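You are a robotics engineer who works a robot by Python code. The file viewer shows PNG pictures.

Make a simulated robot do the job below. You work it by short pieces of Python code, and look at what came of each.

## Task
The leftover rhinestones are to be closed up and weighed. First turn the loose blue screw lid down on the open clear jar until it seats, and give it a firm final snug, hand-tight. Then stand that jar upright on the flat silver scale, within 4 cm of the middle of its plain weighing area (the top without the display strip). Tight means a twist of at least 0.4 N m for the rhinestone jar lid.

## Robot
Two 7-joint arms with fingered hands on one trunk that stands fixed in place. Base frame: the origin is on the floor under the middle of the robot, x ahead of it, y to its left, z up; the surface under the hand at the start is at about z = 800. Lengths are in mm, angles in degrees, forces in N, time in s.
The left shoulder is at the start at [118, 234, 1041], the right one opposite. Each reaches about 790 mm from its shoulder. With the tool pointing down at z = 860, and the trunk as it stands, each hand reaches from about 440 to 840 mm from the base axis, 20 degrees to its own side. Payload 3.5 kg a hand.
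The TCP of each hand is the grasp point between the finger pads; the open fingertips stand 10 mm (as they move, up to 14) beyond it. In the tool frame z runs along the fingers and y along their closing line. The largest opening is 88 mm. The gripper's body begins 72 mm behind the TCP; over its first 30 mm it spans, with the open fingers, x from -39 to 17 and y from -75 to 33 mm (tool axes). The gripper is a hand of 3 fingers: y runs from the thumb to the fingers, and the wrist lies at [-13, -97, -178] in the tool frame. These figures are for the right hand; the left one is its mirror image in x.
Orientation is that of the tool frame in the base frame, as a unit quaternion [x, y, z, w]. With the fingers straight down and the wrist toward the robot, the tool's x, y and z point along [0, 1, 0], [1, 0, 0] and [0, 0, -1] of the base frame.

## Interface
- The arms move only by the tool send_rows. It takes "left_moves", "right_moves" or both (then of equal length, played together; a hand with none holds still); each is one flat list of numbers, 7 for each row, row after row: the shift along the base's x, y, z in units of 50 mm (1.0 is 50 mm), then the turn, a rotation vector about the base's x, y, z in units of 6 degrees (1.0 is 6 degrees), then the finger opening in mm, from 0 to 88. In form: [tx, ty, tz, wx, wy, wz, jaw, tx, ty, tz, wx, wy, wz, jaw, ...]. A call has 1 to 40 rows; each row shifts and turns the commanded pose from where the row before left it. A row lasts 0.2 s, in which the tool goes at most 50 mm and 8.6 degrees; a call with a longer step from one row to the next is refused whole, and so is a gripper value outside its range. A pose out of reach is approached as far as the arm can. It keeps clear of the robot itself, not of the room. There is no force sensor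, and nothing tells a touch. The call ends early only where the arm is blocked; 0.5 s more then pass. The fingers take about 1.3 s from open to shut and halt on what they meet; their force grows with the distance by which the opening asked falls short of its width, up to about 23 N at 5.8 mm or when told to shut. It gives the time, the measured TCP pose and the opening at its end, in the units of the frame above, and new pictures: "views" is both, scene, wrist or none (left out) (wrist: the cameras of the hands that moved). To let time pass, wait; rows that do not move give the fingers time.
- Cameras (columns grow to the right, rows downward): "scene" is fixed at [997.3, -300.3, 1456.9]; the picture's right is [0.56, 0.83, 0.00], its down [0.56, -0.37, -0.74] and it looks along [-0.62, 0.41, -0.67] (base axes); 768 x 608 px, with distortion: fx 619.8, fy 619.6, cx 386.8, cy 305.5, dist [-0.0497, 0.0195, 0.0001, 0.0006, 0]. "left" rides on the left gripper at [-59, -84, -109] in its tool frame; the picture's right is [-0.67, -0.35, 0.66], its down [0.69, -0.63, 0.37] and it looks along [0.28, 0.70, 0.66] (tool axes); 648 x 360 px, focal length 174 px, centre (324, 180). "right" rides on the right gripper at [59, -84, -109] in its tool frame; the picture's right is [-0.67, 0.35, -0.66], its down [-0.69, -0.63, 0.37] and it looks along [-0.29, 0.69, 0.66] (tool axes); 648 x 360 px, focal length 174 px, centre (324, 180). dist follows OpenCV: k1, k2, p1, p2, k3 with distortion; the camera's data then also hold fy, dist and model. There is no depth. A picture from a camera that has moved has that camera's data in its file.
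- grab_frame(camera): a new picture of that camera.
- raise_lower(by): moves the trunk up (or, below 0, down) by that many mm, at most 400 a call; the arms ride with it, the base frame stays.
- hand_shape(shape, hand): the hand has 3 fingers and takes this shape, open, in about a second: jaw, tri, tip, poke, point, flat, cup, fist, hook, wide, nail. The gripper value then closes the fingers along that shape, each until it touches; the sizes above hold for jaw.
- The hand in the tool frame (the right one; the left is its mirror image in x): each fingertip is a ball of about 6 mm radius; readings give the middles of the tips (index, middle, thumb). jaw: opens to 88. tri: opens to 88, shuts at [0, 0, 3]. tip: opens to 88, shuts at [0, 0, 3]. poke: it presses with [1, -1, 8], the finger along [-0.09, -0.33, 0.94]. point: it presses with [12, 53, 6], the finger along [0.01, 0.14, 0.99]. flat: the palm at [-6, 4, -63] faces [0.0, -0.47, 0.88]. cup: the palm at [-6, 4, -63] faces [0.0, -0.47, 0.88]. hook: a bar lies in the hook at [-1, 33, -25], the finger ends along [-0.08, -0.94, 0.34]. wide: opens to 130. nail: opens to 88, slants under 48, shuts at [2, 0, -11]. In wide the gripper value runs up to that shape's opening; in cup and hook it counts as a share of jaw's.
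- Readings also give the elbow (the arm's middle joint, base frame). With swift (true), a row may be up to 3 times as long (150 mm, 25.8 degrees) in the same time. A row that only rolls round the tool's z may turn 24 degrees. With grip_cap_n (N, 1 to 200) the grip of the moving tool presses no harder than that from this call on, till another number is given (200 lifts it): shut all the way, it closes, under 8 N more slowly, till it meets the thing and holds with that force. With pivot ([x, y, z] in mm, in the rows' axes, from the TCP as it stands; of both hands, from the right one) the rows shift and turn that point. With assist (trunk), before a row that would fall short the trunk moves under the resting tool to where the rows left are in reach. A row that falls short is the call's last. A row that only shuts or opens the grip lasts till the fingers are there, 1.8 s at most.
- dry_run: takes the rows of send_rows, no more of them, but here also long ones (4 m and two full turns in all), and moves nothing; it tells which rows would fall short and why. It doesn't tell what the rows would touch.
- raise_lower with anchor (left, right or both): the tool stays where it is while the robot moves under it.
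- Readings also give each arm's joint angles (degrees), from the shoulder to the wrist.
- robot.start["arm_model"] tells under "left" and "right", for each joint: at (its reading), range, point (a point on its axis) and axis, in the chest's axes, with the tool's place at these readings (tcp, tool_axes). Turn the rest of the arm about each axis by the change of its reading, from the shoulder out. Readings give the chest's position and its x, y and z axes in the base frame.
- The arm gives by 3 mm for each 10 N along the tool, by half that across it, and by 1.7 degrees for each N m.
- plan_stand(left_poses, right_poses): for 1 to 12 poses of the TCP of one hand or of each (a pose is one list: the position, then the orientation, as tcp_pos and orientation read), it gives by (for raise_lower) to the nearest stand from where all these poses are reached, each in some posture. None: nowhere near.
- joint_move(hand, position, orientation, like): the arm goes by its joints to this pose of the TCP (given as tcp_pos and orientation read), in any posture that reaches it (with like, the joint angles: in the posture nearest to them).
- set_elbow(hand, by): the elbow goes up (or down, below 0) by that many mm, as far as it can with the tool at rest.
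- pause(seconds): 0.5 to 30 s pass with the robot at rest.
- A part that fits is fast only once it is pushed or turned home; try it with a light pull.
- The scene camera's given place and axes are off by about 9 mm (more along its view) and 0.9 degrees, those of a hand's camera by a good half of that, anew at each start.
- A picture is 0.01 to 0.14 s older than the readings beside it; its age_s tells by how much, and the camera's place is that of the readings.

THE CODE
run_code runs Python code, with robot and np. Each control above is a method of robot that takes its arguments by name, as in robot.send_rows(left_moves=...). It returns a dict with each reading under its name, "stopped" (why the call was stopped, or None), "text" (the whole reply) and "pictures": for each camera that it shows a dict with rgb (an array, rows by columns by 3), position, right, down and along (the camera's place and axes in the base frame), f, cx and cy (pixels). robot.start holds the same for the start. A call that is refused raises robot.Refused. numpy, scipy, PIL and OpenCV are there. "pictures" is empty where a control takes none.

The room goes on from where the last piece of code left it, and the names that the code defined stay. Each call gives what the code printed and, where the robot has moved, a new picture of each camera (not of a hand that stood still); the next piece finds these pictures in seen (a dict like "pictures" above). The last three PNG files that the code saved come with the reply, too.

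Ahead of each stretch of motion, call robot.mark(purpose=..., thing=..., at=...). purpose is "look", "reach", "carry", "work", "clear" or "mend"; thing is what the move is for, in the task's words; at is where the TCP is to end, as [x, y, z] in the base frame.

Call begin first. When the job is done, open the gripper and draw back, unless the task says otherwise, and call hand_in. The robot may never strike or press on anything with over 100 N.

Request:
begin()

```text
The code runs in /workdir/runs/start0.
time: 0.0
left_tcp_pos: [461.4, 318.0, 1109.9]
left_orientation: [0.707, 0.707, 0.0, -0.001]
left_finger_gap: 87.7
left_shape: jaw
left_fingertips: [[-5.1, 48.6, 1.7], [9.0, 49.9, 2.9], [0.0, -49.6, 0.9]]
left_joint angles: [90.3, 99.3, -27.5, 115.8, 135.8, -117.0, 84.1]
left_elbow: [202.8, 512.8, 1133.6]
right_tcp_pos: [495.4, -158.0, 1027.3]
right_orientation: [0.707, 0.707, 0.0, -0.001]
right_finger_gap: 87.7
right_shape: jaw
right_fingertips: [[4.8, 50.0, 2.5], [-8.9, 49.8, 2.9], [-0.4, -50.1, 0.4]]
right_joint angles: [128.1, 78.6, -80.6, 125.0, 114.8, -97.4, 106.2]
right_elbow: [291.8, -438.9, 1186.8]
trunk travel left (down, up): [-125.0, 330.0]
chest position: [58.8, -0.1, 1039.1]
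chest axes: [[0.9585, -0.0002, -0.285], [0.0, 1.0, -0.0005], [0.285, 0.0005, 0.9585]]
at 0 s; pictures: scene, right, left
```

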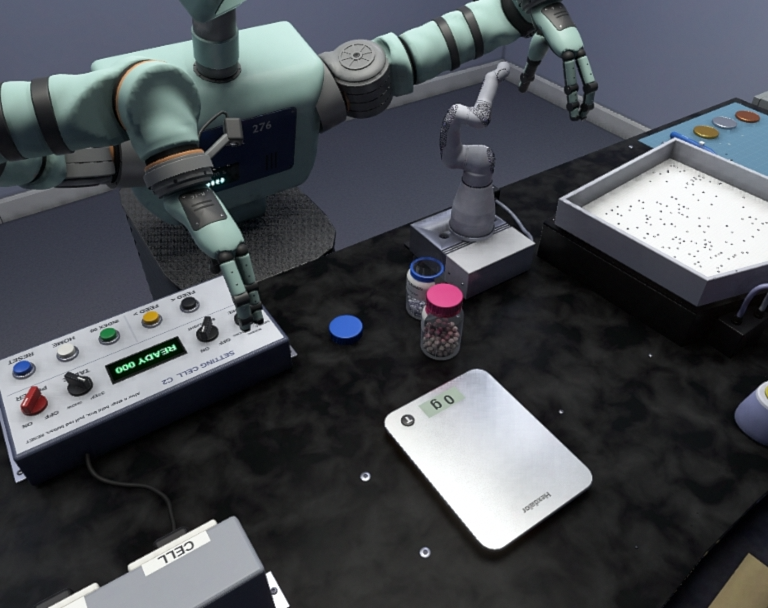

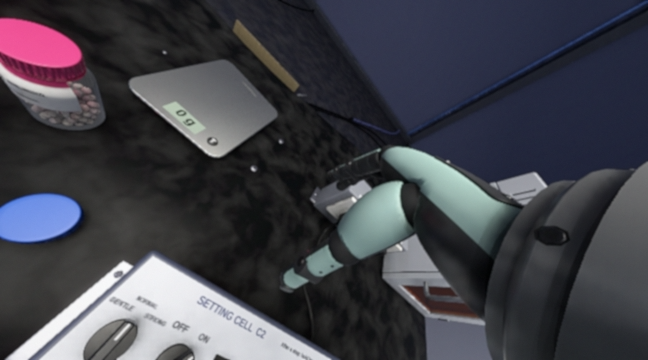

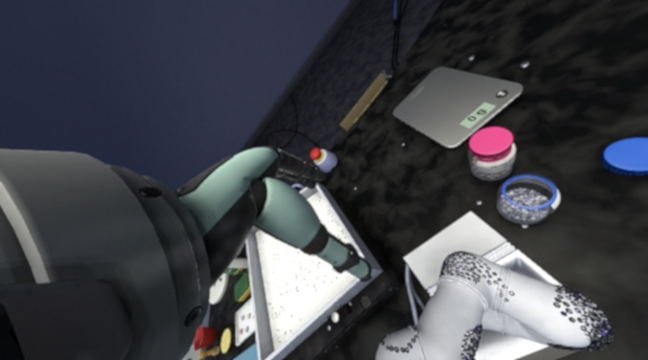

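```python
import numpy as np, cv2
from PIL import Image
np.set_printoptions(precision=3, suppress=True)
S=robot.start
print(S.keys())
for k,v in S['pictures'].items():
    print(k,{a:b for a,b in v.items() if a!='rgb'})
print(S['arm_model'])
def crop(p,box,sc,name):
    im=Image.fromarray(np.asarray(p['rgb']).astype(np.uint8)).crop(box)
    im=im.resize((im.width*sc,im.height*sc),Image.BICUBIC); im.save(name)
crop(S['pictures']['scene'],(310,230,510,380),6,'a.png')
crop(S['pictures']['left'],(440,100,648,250),6,'b.png')
crop(S['pictures']['right'],(0,0,300,260),4,'c.png')
```

```text
dict_keys(['stopped', 'text', 'time', 'left_tcp_pos', 'left_orientation', 'left_finger_gap', 'left_shape', 'left_fingertips', 'left_joint angles', 'left_elbow', 'right_tcp_pos', 'right_orientation', 'right_finger_gap', 'right_shape', 'right_fingertips', 'right_joint angles', 'right_elbow', 'trunk travel left (down, up)', 'chest position', 'chest axes', 'pictures', 'arm_model'])
scene {'position': array([ 997.3, -300.3, 1456.9]), 'right': array([0.557, 0.83 , 0.   ]), 'down': array([ 0.556, -0.373, -0.743]), 'along': array([-0.617,  0.414, -0.67 ]), 'f': 619.8, 'cx': 386.8, 'cy': 305.5, 'fy': 619.6, 'dist': array([-0.05 ,  0.019,  0.   ,  0.001,  0.   ]), 'model': 'radial', 'age_s': 0.082}
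right {'position': array([ 413.3,  -98.9, 1136.1]), 'right': array([ 0.348, -0.671,  0.655]), 'down': array([-0.629, -0.685, -0.367]), 'along': array([ 0.695, -0.284, -0.661]), 'f': 173.5, 'cx': 324.0, 'cy': 180.0, 'age_s': 0.043}
left {'position': array([ 379.7,  257.7, 1219.8]), 'right': array([-0.349, -0.669, -0.656]), 'down': array([-0.63 ,  0.686, -0.364]), 'along': array([ 0.693,  0.286, -0.661]), 'f': 173.5, 'cx': 324.0, 'cy': 180.0, 'age_s': 0.036}
{'left': {'at': [90.28, 99.33, -27.46, 115.8, 135.83, -116.97, 84.14], 'range': [[-66.0, 170.0], [-23.0, 147.0], [-147.0, 147.0], [2.0, 144.0], [-164.0, 164.0], [-164.0, 164.0], [-172.0, 172.0]], 'point': [[35.9, 172.5, 0.5], [55.7, 233.9, 19.7], [67.9, 319.4, 46.3], [109.5, 509.5, 132.4], [150.3, 465.7, 207.4], [217.4, 329.0, 328.2], [261.8, 329.1, 295.7]], 'axis': [[0.0012, -0.9552, -0.296], [-0.0085, -0.296, 0.9552], [-0.1355, -0.946, -0.2944], [0.8831, 0.0194, -0.4689], [-0.3455, 0.703, -0.6216], [-0.9129, -0.0894, -0.3983], [-0.8061, -0.0007, 0.5918]], 'slides': [False, False, False, False, False, False, False], 'tcp': [361.4, 316.5, 185.8], 'tool_axes': [[-0.001, 1.0, -0.0001], [0.9578, 0.0009, 0.2876], [0.2876, 0.0002, -0.9578]]}, 'right': {'at': [128.14, 78.62, -80.63, 125.03, 114.84, -97.44, 106.21], 'range': [[-66.0, 170.0], [-23.0, 147.0], [-147.0, 147.0], [2.0, 144.0], [-164.0, 164.0], [-164.0, 164.0], [-172.0, 172.0]], 'point': [[35.9, -173.6, 0.3], [51.5, -231.4, 31.1], [85.3, -299.4, 80.1], [180.9, -439.2, 208.9], [223.1, -358.4, 238.6], [273.5, -171.5, 257.1], [317.8, -171.5, 224.6]], 'axis': [[-0.001, -0.9555, 0.295], [0.6204, -0.232, -0.7492], [0.3742, -0.752, 0.5427], [-0.7243, 0.1284, 0.6774], [0.2594, 0.9611, 0.0952], [0.8952, 0.2418, 0.3744], [0.8061, 0.0003, -0.5918]], 'slides': [False, False, False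, False, False, False, False], 'tcp': [417.4, -158.8, 114.7], 'tool_axes': [[-0.0001, 1.0, 0.0004], [0.9577, 0.0, 0.2876], [0.2876, 0.0004, -0.9577]]}}
at 0 s; pictures: a.png, b.png, c.png
```

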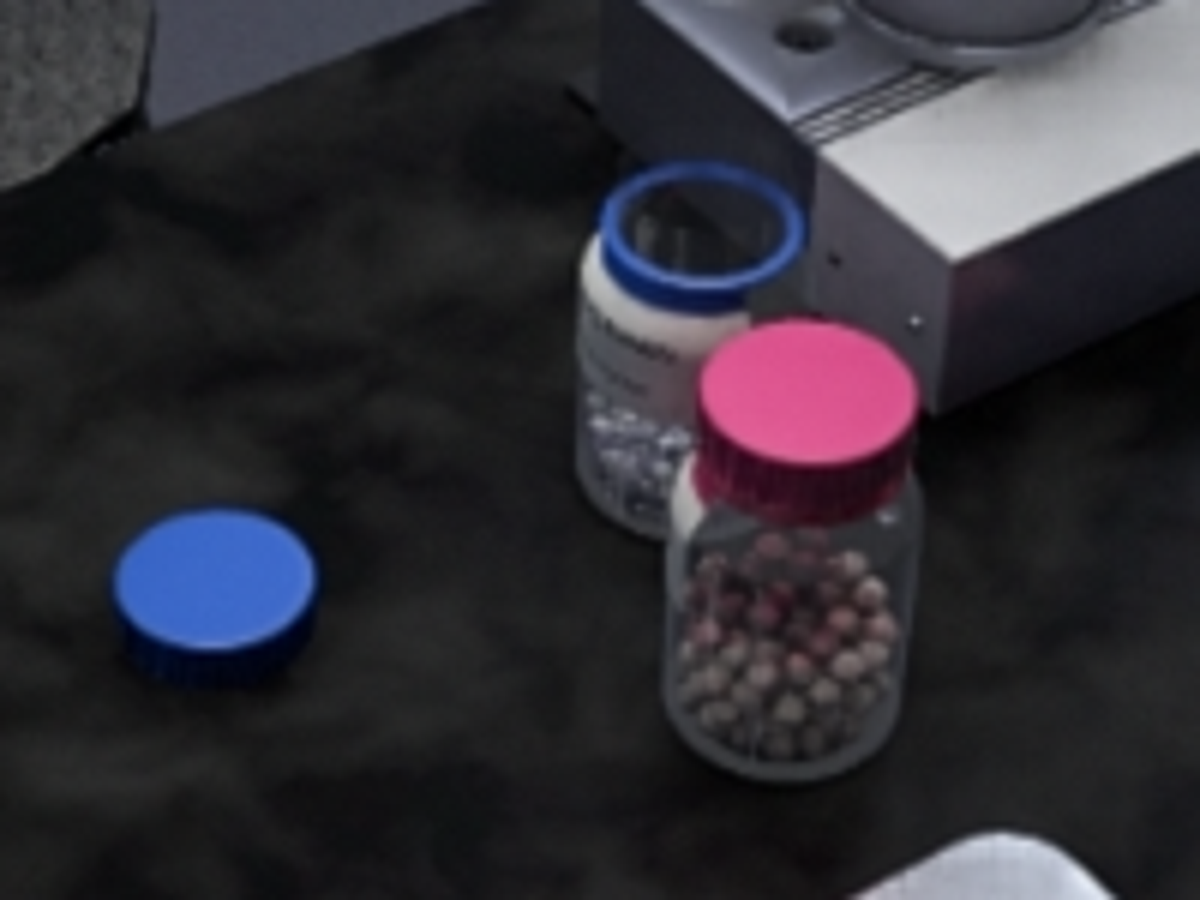

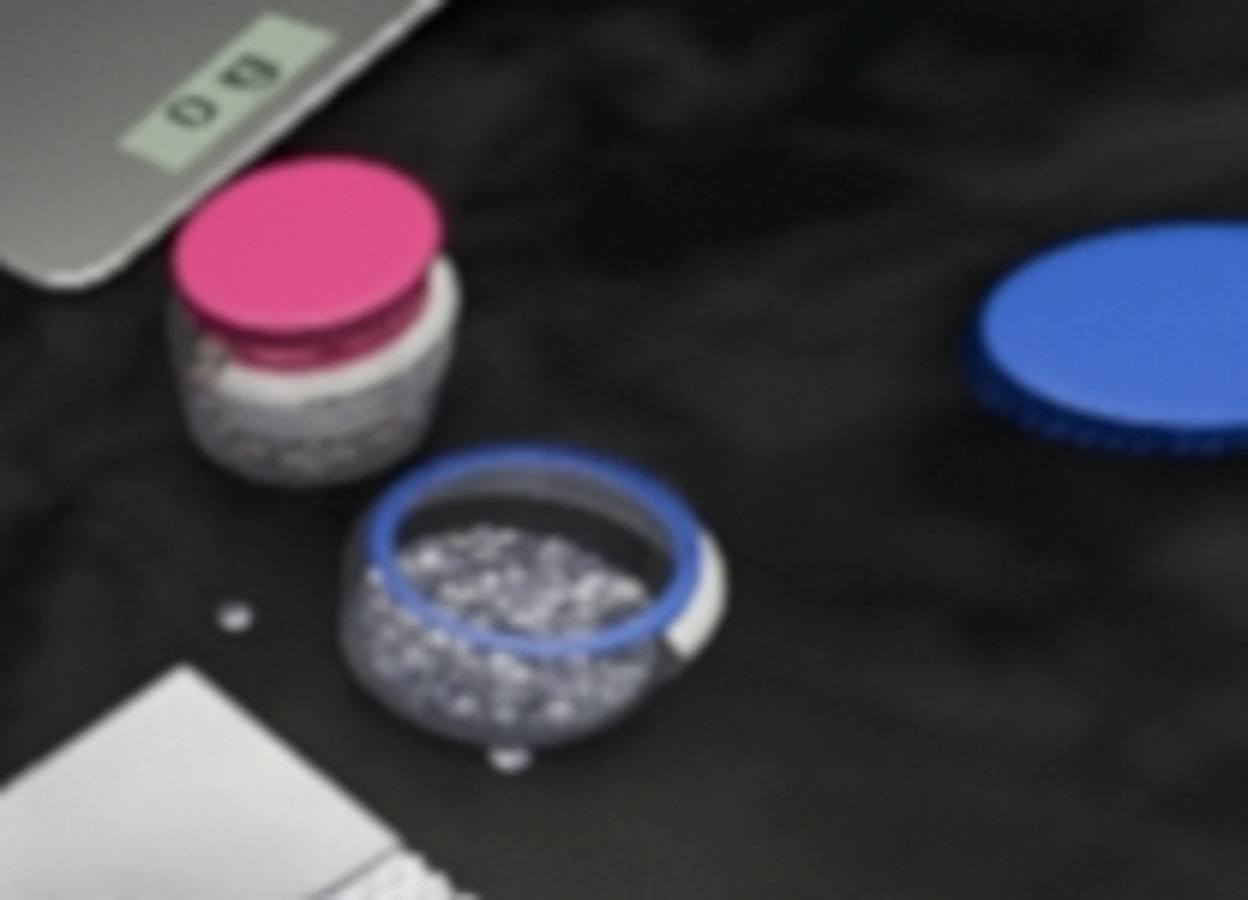

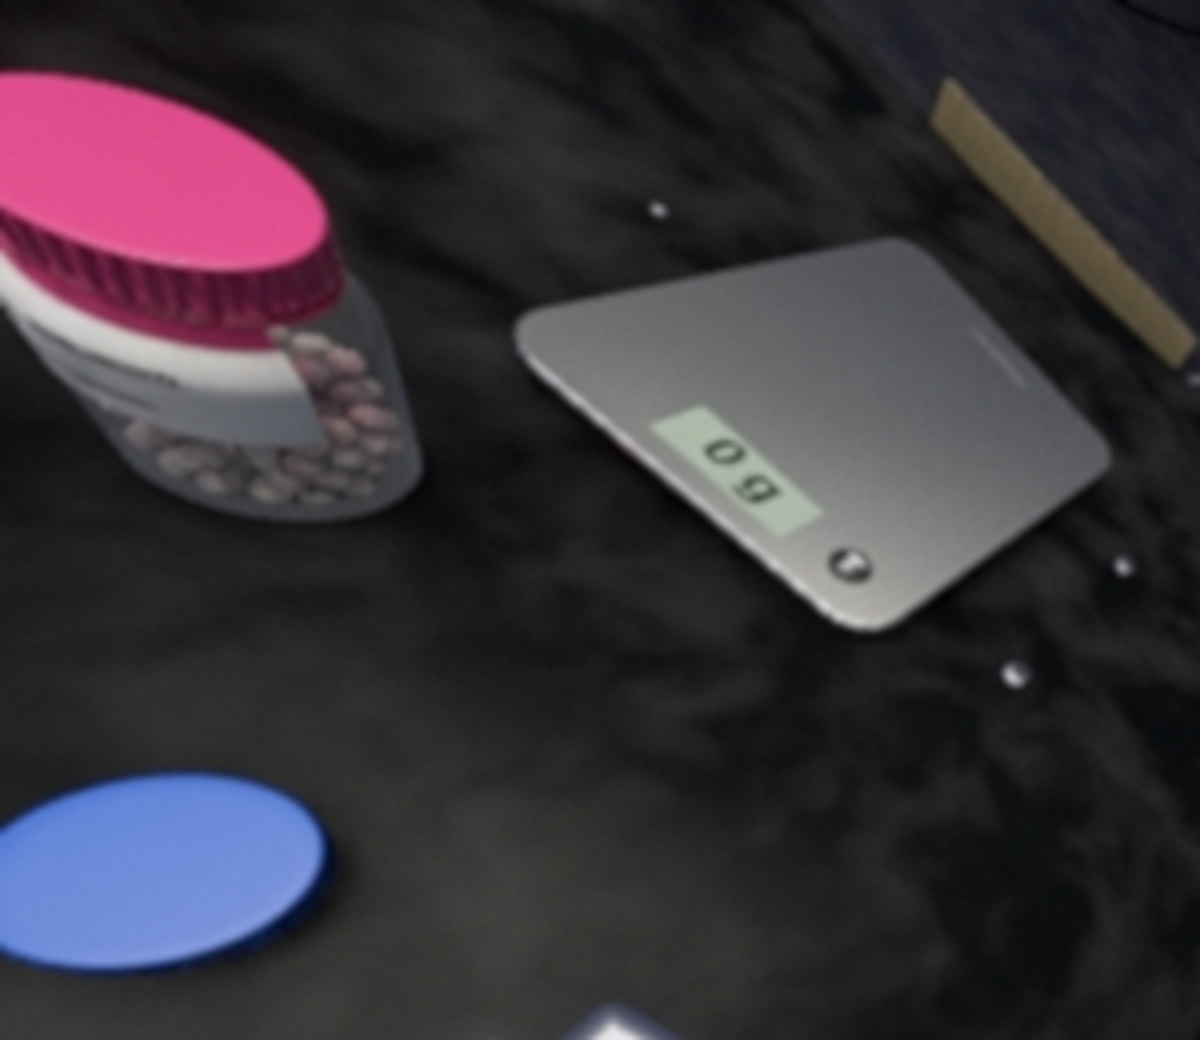

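```python
from scipy.spatial.transform import Rotation as Rot
from scipy.optimize import least_squares
def camR(p): 
    M=np.array([p['right'],p['down'],p['along']],float)
    u,s,vt=np.linalg.svd(M); return u@vt
def Kd(p):
    K=np.array([[p['f'],0,p['cx']],[0,p.get('fy',p['f']),p['cy']],[0,0,1]],float)
    return K,np.array(p.get('dist',np.zeros(5)),float)
def proj(p,X):
    X=np.atleast_2d(np.array(X,float)); K,d=Kd(p)
    c=(X-p['position'])@camR(p).T
    return cv2.projectPoints(c,np.zeros(3),np.zeros(3),K,d)[0].reshape(-1,2)
def ray(p,uv):
    K,d=Kd(p); n=cv2.undistortPoints(np.array(uv,float).reshape(-1,1,2),K,d).reshape(2)
    v=camR(p).T@np.array([n[0],n[1],1]); return v/np.linalg.norm(v)
def onz(p,uv,z):
    v=ray(p,uv); return p['position']+v*(z-p['position'][2])/v[2]
def tri(obs):
    A=np.zeros((3,3));b=np.zeros(3)
    for p,uv in obs:
        v=ray(p,uv); P=np.eye(3)-np.outer(v,v); A+=P; b+=P@p['position']
    X=np.linalg.solve(A,b)
    return X,[np.round(proj(p,X)[0]-uv,1) for p,uv in obs]
sc,L,Rr=[S['pictures'][k] for k in('scene','left','right')]
def c2(box,s,u,v): return np.array([box[0]+(u+.5)/s-.5,box[1]+(v+.5)/s-.5])
a=lambda u,v:c2((310,230),6,u,v); b=lambda u,v:c2((440,100),6,u,v); c=lambda u,v:c2((0,0),4,u,v)
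print('lid',tri([(sc,a(216,579)),(Rr,c(150,868))]))
print('jar rim',tri([(sc,a(702,225)),(L,b(535,548))]))
print('pink',tri([(sc,a(809,392)),(L,b(308,242))]))
print('T',tri([(sc,(407,420.5)),(Rr,c(850,565)),(L,(502,94))]))
print('stone1',tri([(sc,(365,477)),(Rr,c(1015,675)),(L,(525,64.5))]))
print('stone2',tri([(sc,(425,552)),(Rr,c(1122,566)),(L,(471,58))]))
print('stone3',tri([(sc,(561,411)),(Rr,c(657,209)),(L,(403,144))]))
Image.fromarray(sc['rgb']).resize((1536,1216),Image.BICUBIC).save('a.png')
Image.fromarray(L['rgb']).resize((1944,1080),Image.BICUBIC).save('b.png')
Image.fromarray(Rr['rgb']).resize((1944,1080),Image.BICUBIC).save('c.png')
```

```text
lid (array([410.745,  20.168, 815.766]), [array([ 0.3, -0.2]), array([0.5, 0.4])])
jar rim (array([434.12 , 150.7  , 884.782]), [array([1. , 0.2]), array([ 1.8, -0.1])])
pink (array([511.96 , 121.104, 901.108]), [array([0.4, 0.1]), array([ 0.5, -0.1])])
T (array([606.465,  -3.296, 816.7  ]), [array([ 2.2, -0.1]), array([-0.5,  1. ]), array([ 0.8, -1. ])])
stone1 (array([635.495, -86.052, 795.299]), [array([2.3, 0.4]), array([-0.6,  0.7]), array([ 1.1, -1.4])])
stone2 (array([752.733, -81.978, 795.087]), [array([ 2.2, -0.3]), array([-0.4,  0.8]), array([ 0.3, -0.9])])
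stone3 (array([695.913, 182.546, 800.248]), [array([-0.2, -1. ]), array([1. , 1.2]), array([-0.5,  0.2])])
at 0 s; pictures: a.png, b.png, c.png
```

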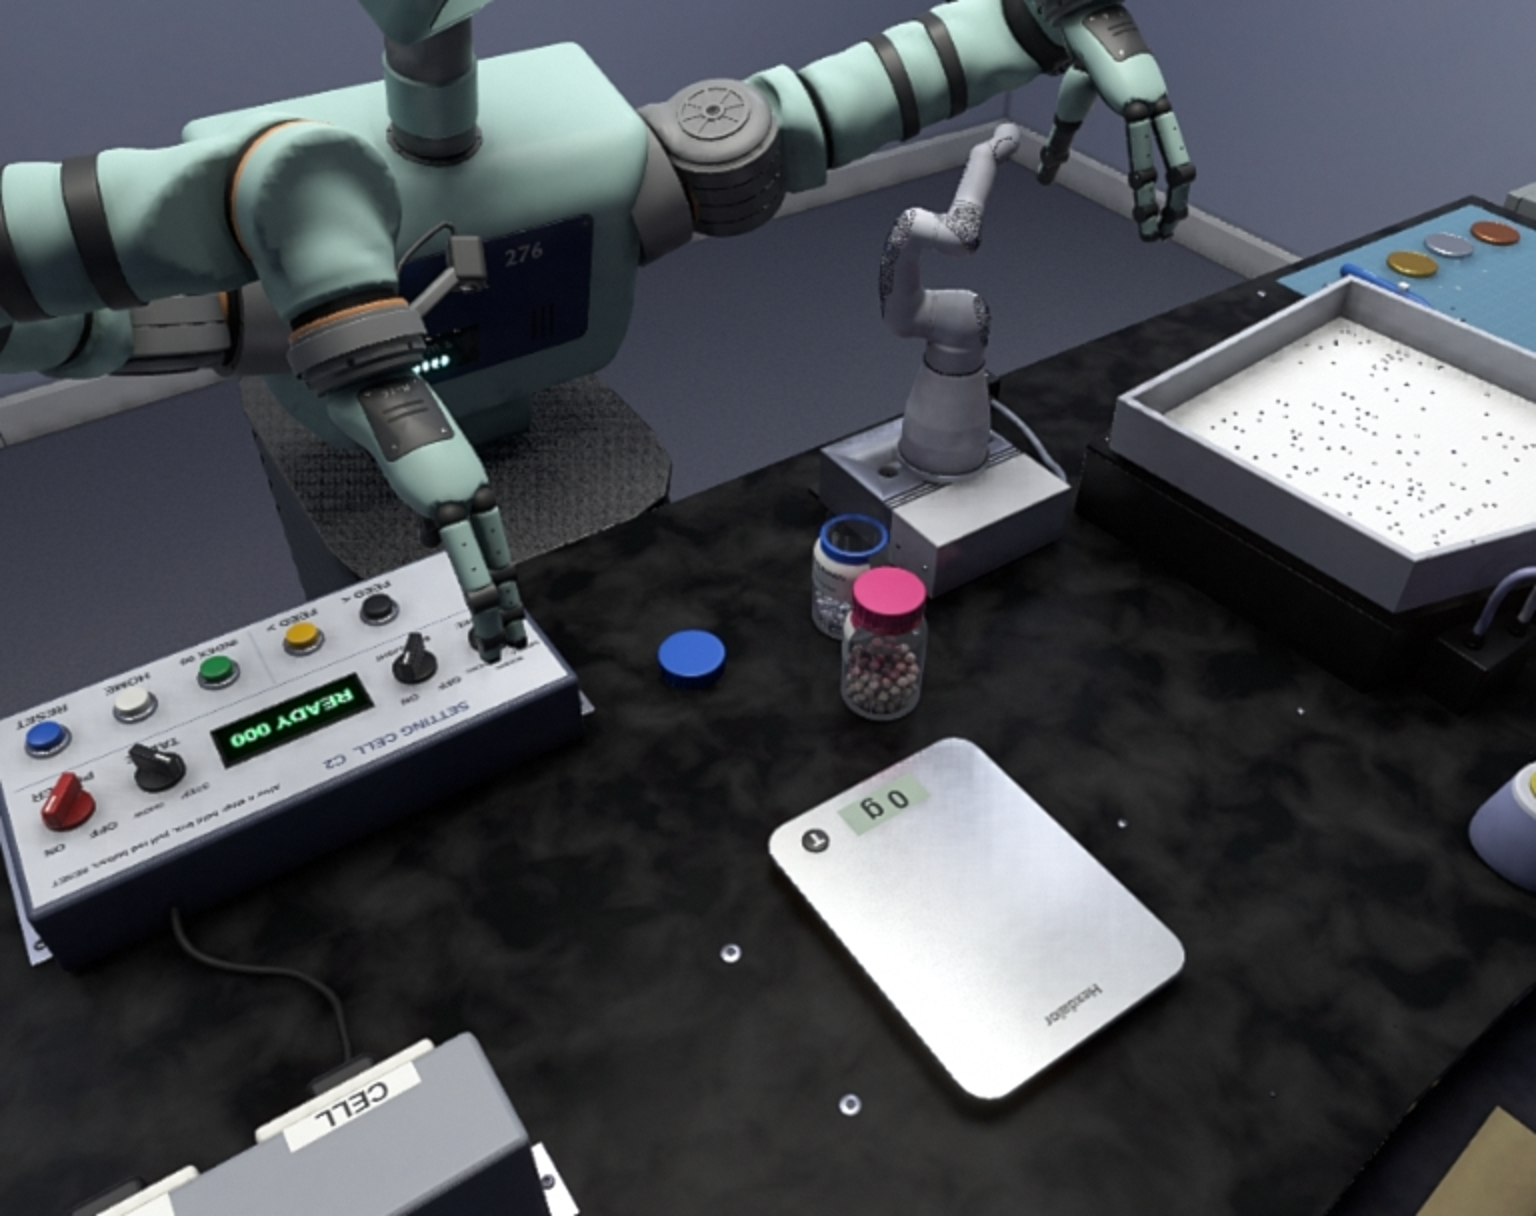

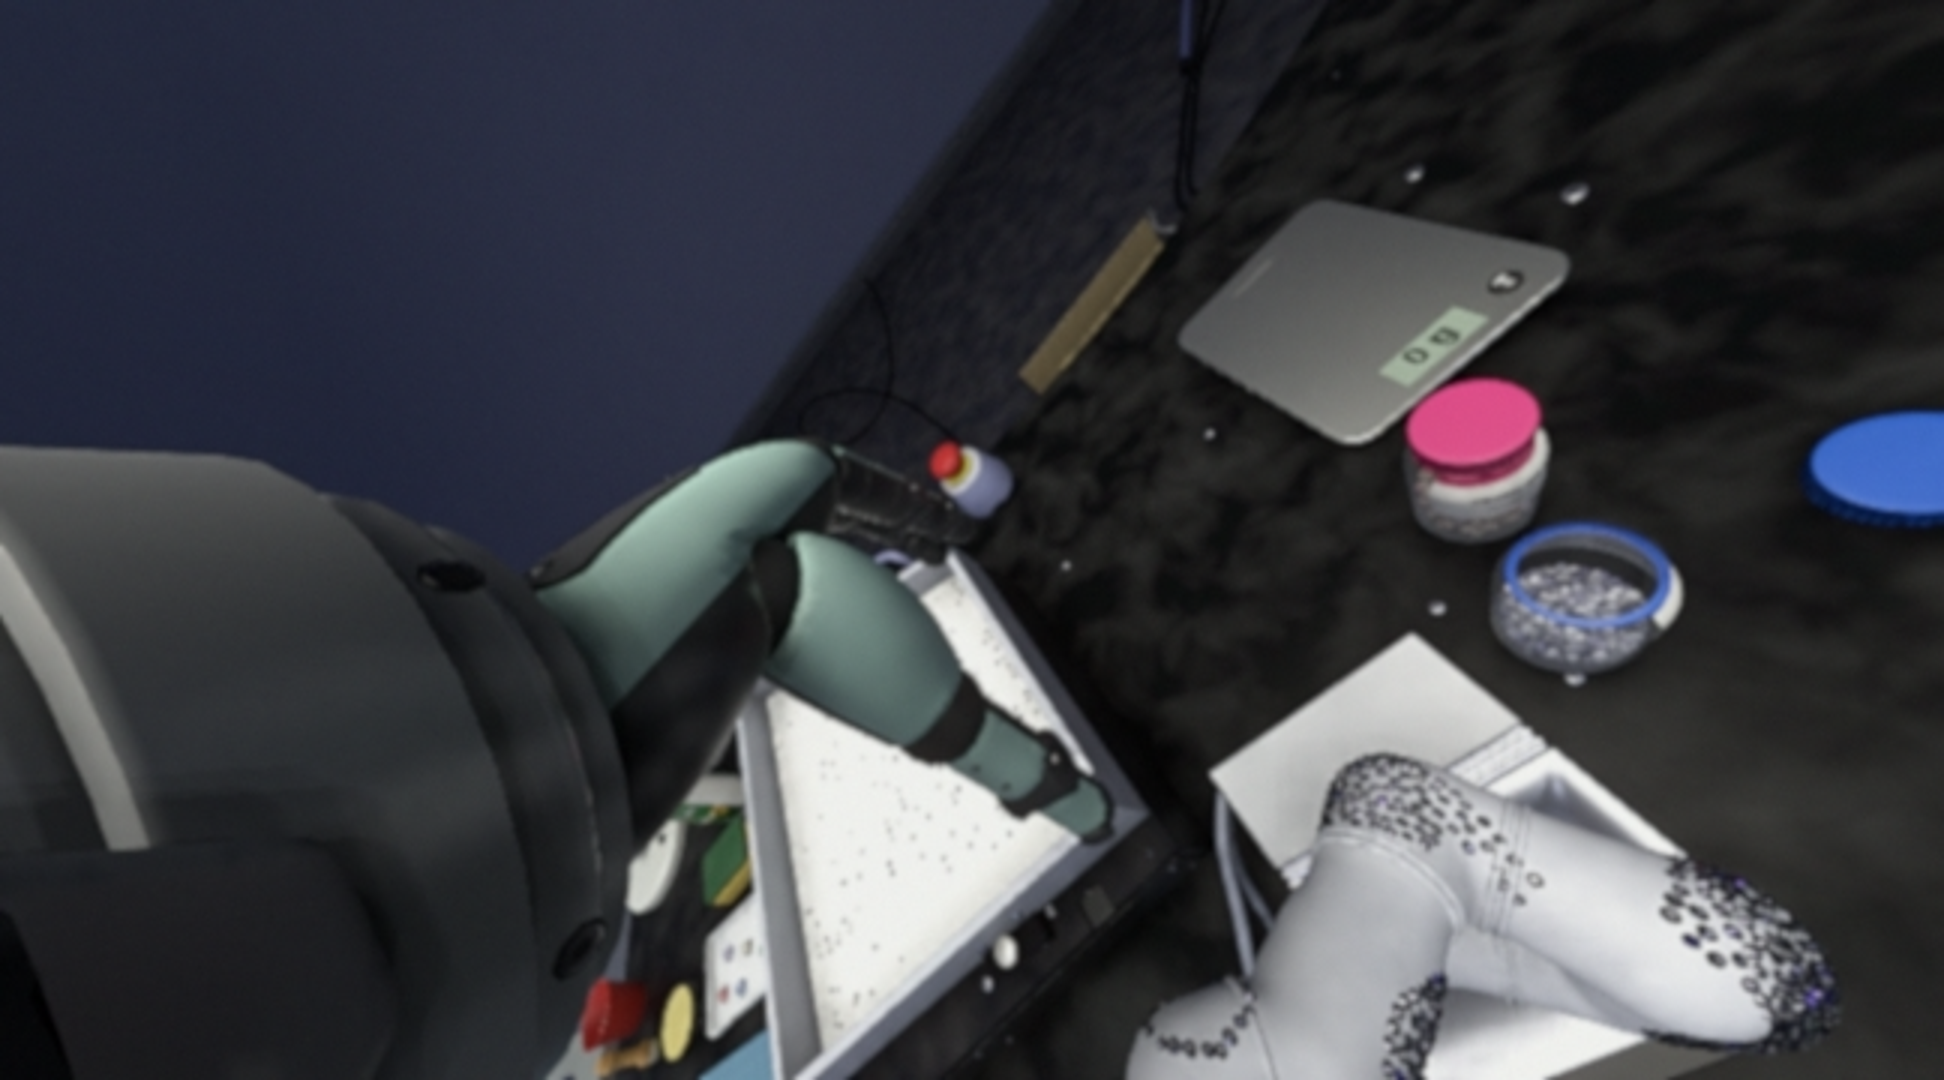

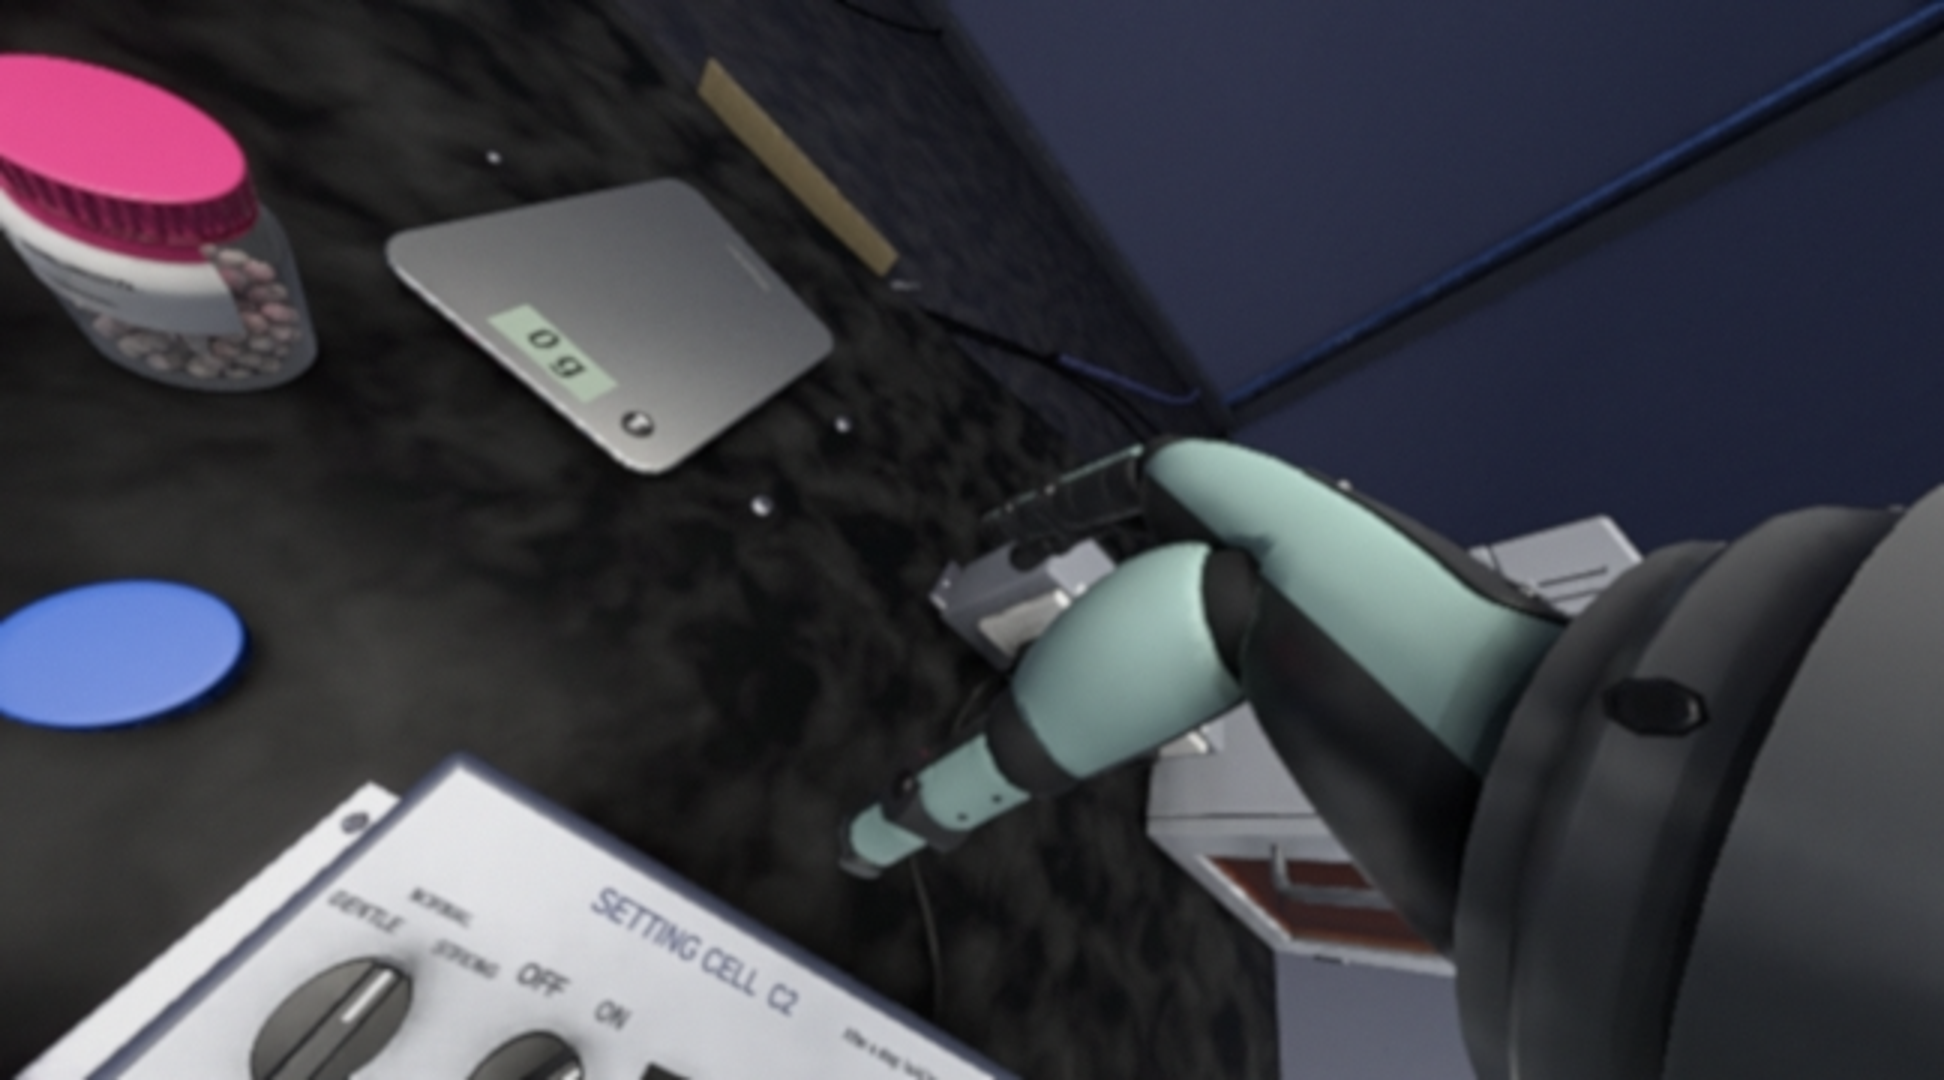

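```python
def avg(cam,n=6):
    ps=[robot.grab_frame(camera=cam)['pictures'][cam] for i in range(n)]
    p=dict(ps[-1]); p['rgb']=np.mean([q['rgb'].astype(float) for q in ps],0); 
    print(cam,'diff',np.abs(ps[0]['rgb'].astype(float)-ps[-1]['rgb']).mean())
    return p
sc0,L0,R0=avg('scene'),avg('left'),avg('right')
from PIL import ImageDraw
def view(p,box,s,name,gamma=0.7,grid=10,pts=(),lines=()):
    x=np.clip(np.asarray(p['rgb'],float)/255,0,1)**gamma*255
    im=Image.fromarray(x.astype(np.uint8)).crop(box); im=im.resize((im.width*s,im.height*s),Image.BICUBIC)
    d=ImageDraw.Draw(im); T=lambda u,v:((u-box[0]+.5)*s-.5,(v-box[1]+.5)*s-.5)
    if grid:
        for u in range(-(-box[0]//grid)*grid,box[2],grid):
            x0=T(u,0)[0]; d.line([(x0,0),(x0,8)],fill='yellow'); d.text((x0+2,8),str(u),fill='yellow')
        for v in range(-(-box[1]//grid)*grid,box[3],grid):
            y0=T(0,v)[1]; d.line([(0,y0),(8,y0)],fill='yellow'); d.text((10,y0-5),str(v),fill='yellow')
    for u,v in pts:
        x0,y0=T(u,v); d.ellipse([x0-2,y0-2,x0+2,y0+2],fill='red')
    for ln in lines:
        d.line([T(u,v) for u,v in ln],fill='lime',width=1)
    im.save(name)
view(sc0,(390,50,610,370),4,'a.png',grid=20)
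view(L0,(370,170,648,360),5,'b.png',grid=20)
view(sc0,(130,150,340,370),5,'c.png',grid=20)
```

```text
scene diff 0.7984447813870614
left diff 2.013791723822588
right diff 5.882047325102881
at 0 s; pictures: a.png, b.png, c.png
```

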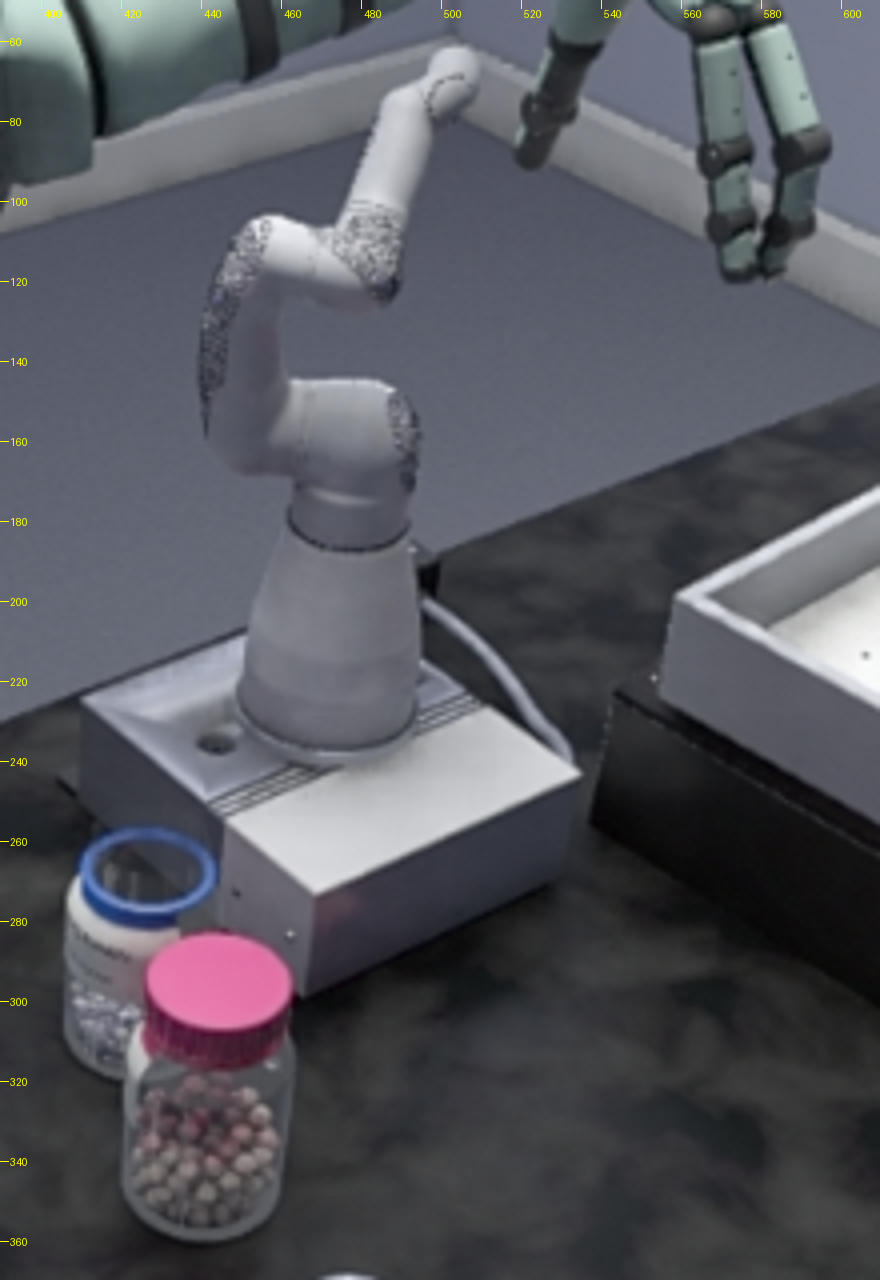

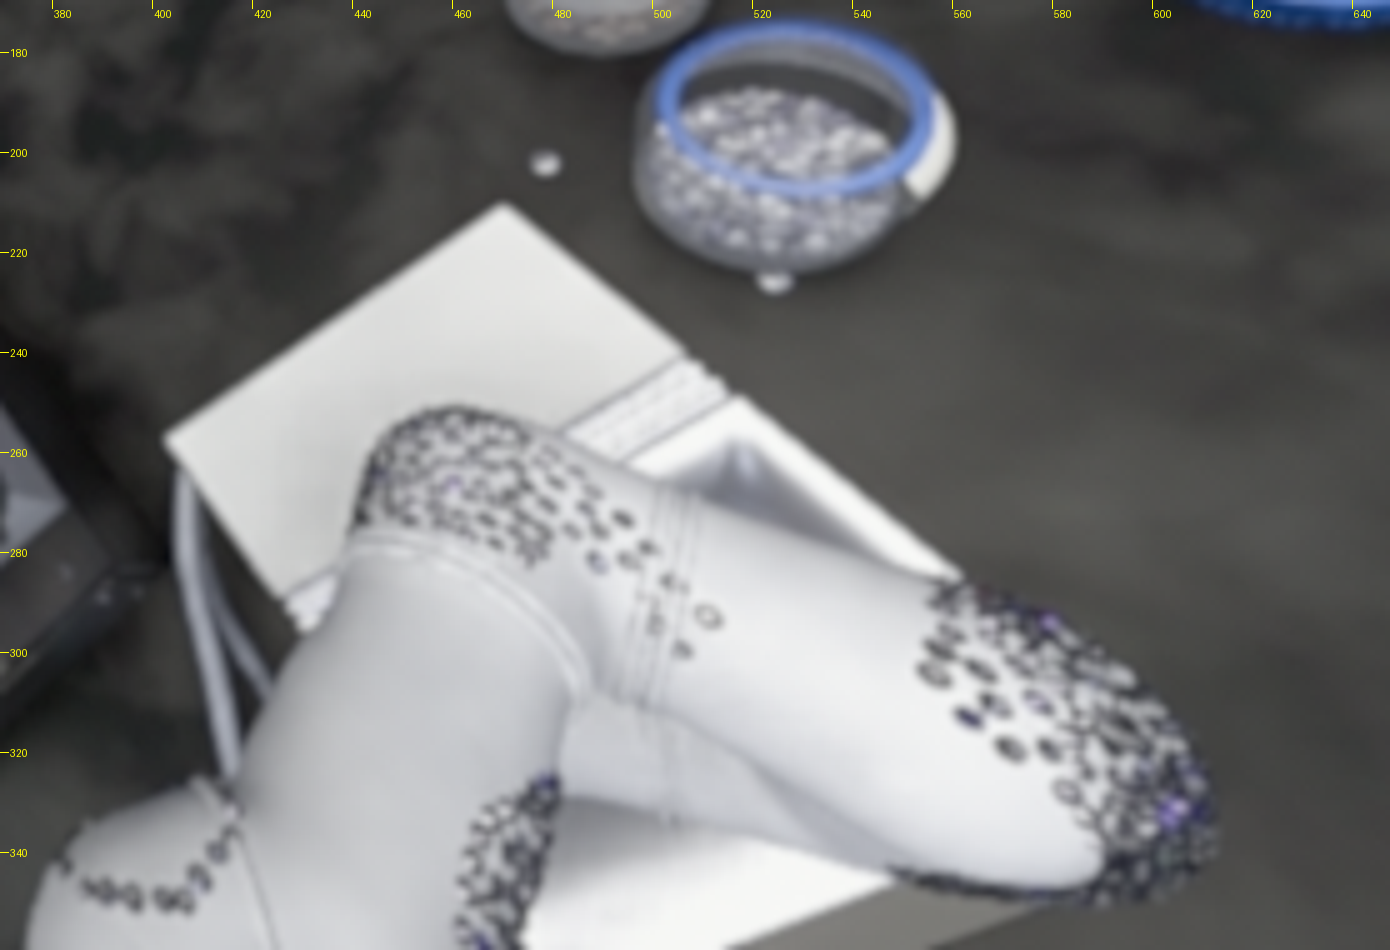

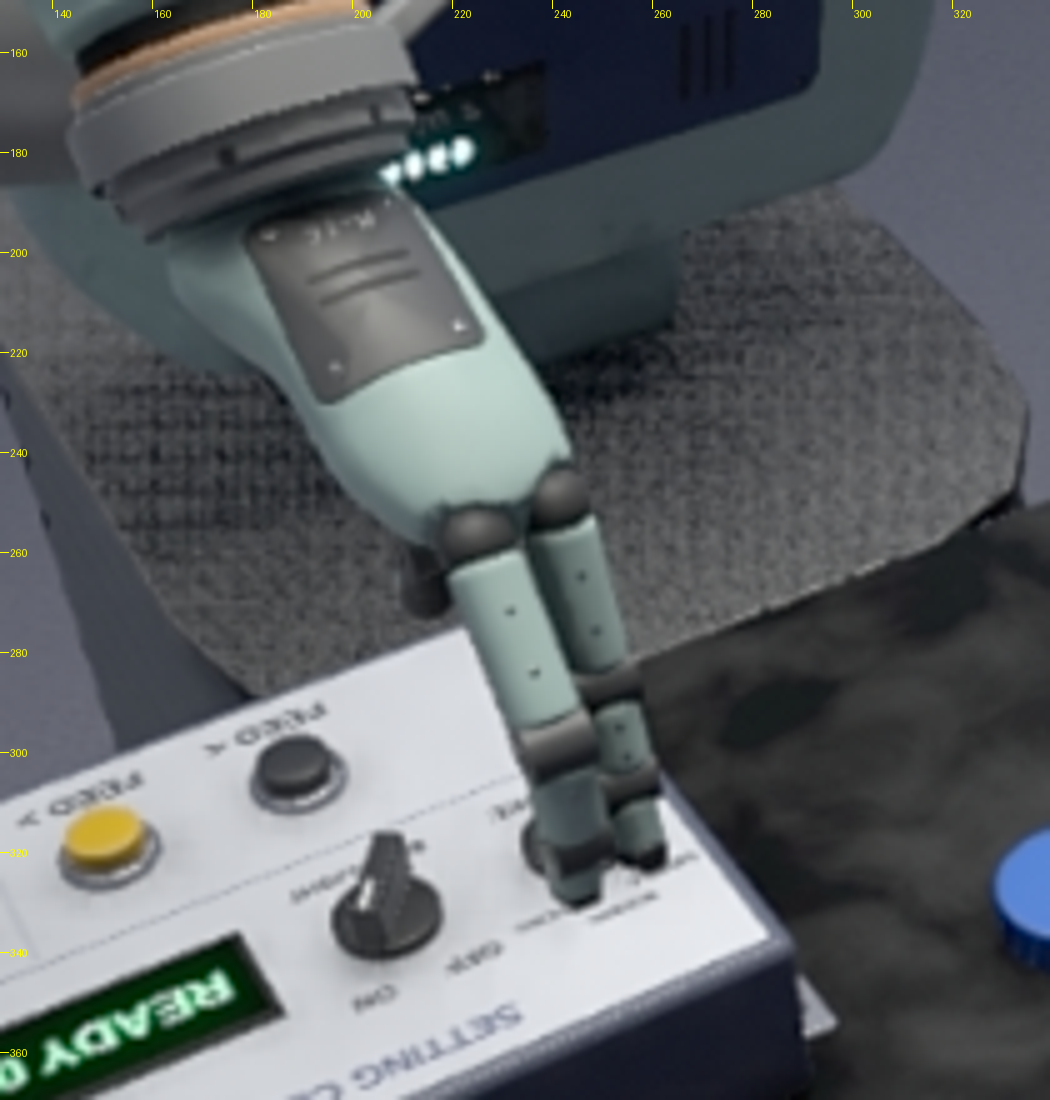

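```python
def pose(r,h): return np.array(r[h+'_tcp_pos'],float),Rot.from_quat(r[h+'_orientation']).as_matrix()
def tips(r,h):
    p,R=pose(r,h); return p+np.array(r[h+'_fingertips'])@R.T
print(proj(sc0,tips(S,'left')),proj(sc0,tips(S,'right')))
print(proj(L0,tips(S,'left')),proj(R0,tips(S,'right')))
view(sc0,(370,355,610,565),5,'a.png',grid=20,gamma=1.3)
view(L0,(380,45,540,160),8,'b.png',grid=10)
view(R0,(115,40,300,185),7,'c.png',grid=10)
```

```text
[[572.041 117.675]
 [580.234 116.293]
 [522.046  89.929]] [[259.152 320.057]
 [246.756 325.439]
 [216.149 269.082]]
[[315.086 176.493]
 [306.841 185.27 ]
 [356.346 274.509]] [[333.121 175.136]
 [341.224 184.316]
 [292.161 274.612]]
at 0 s; pictures: a.png, b.png, c.png
```

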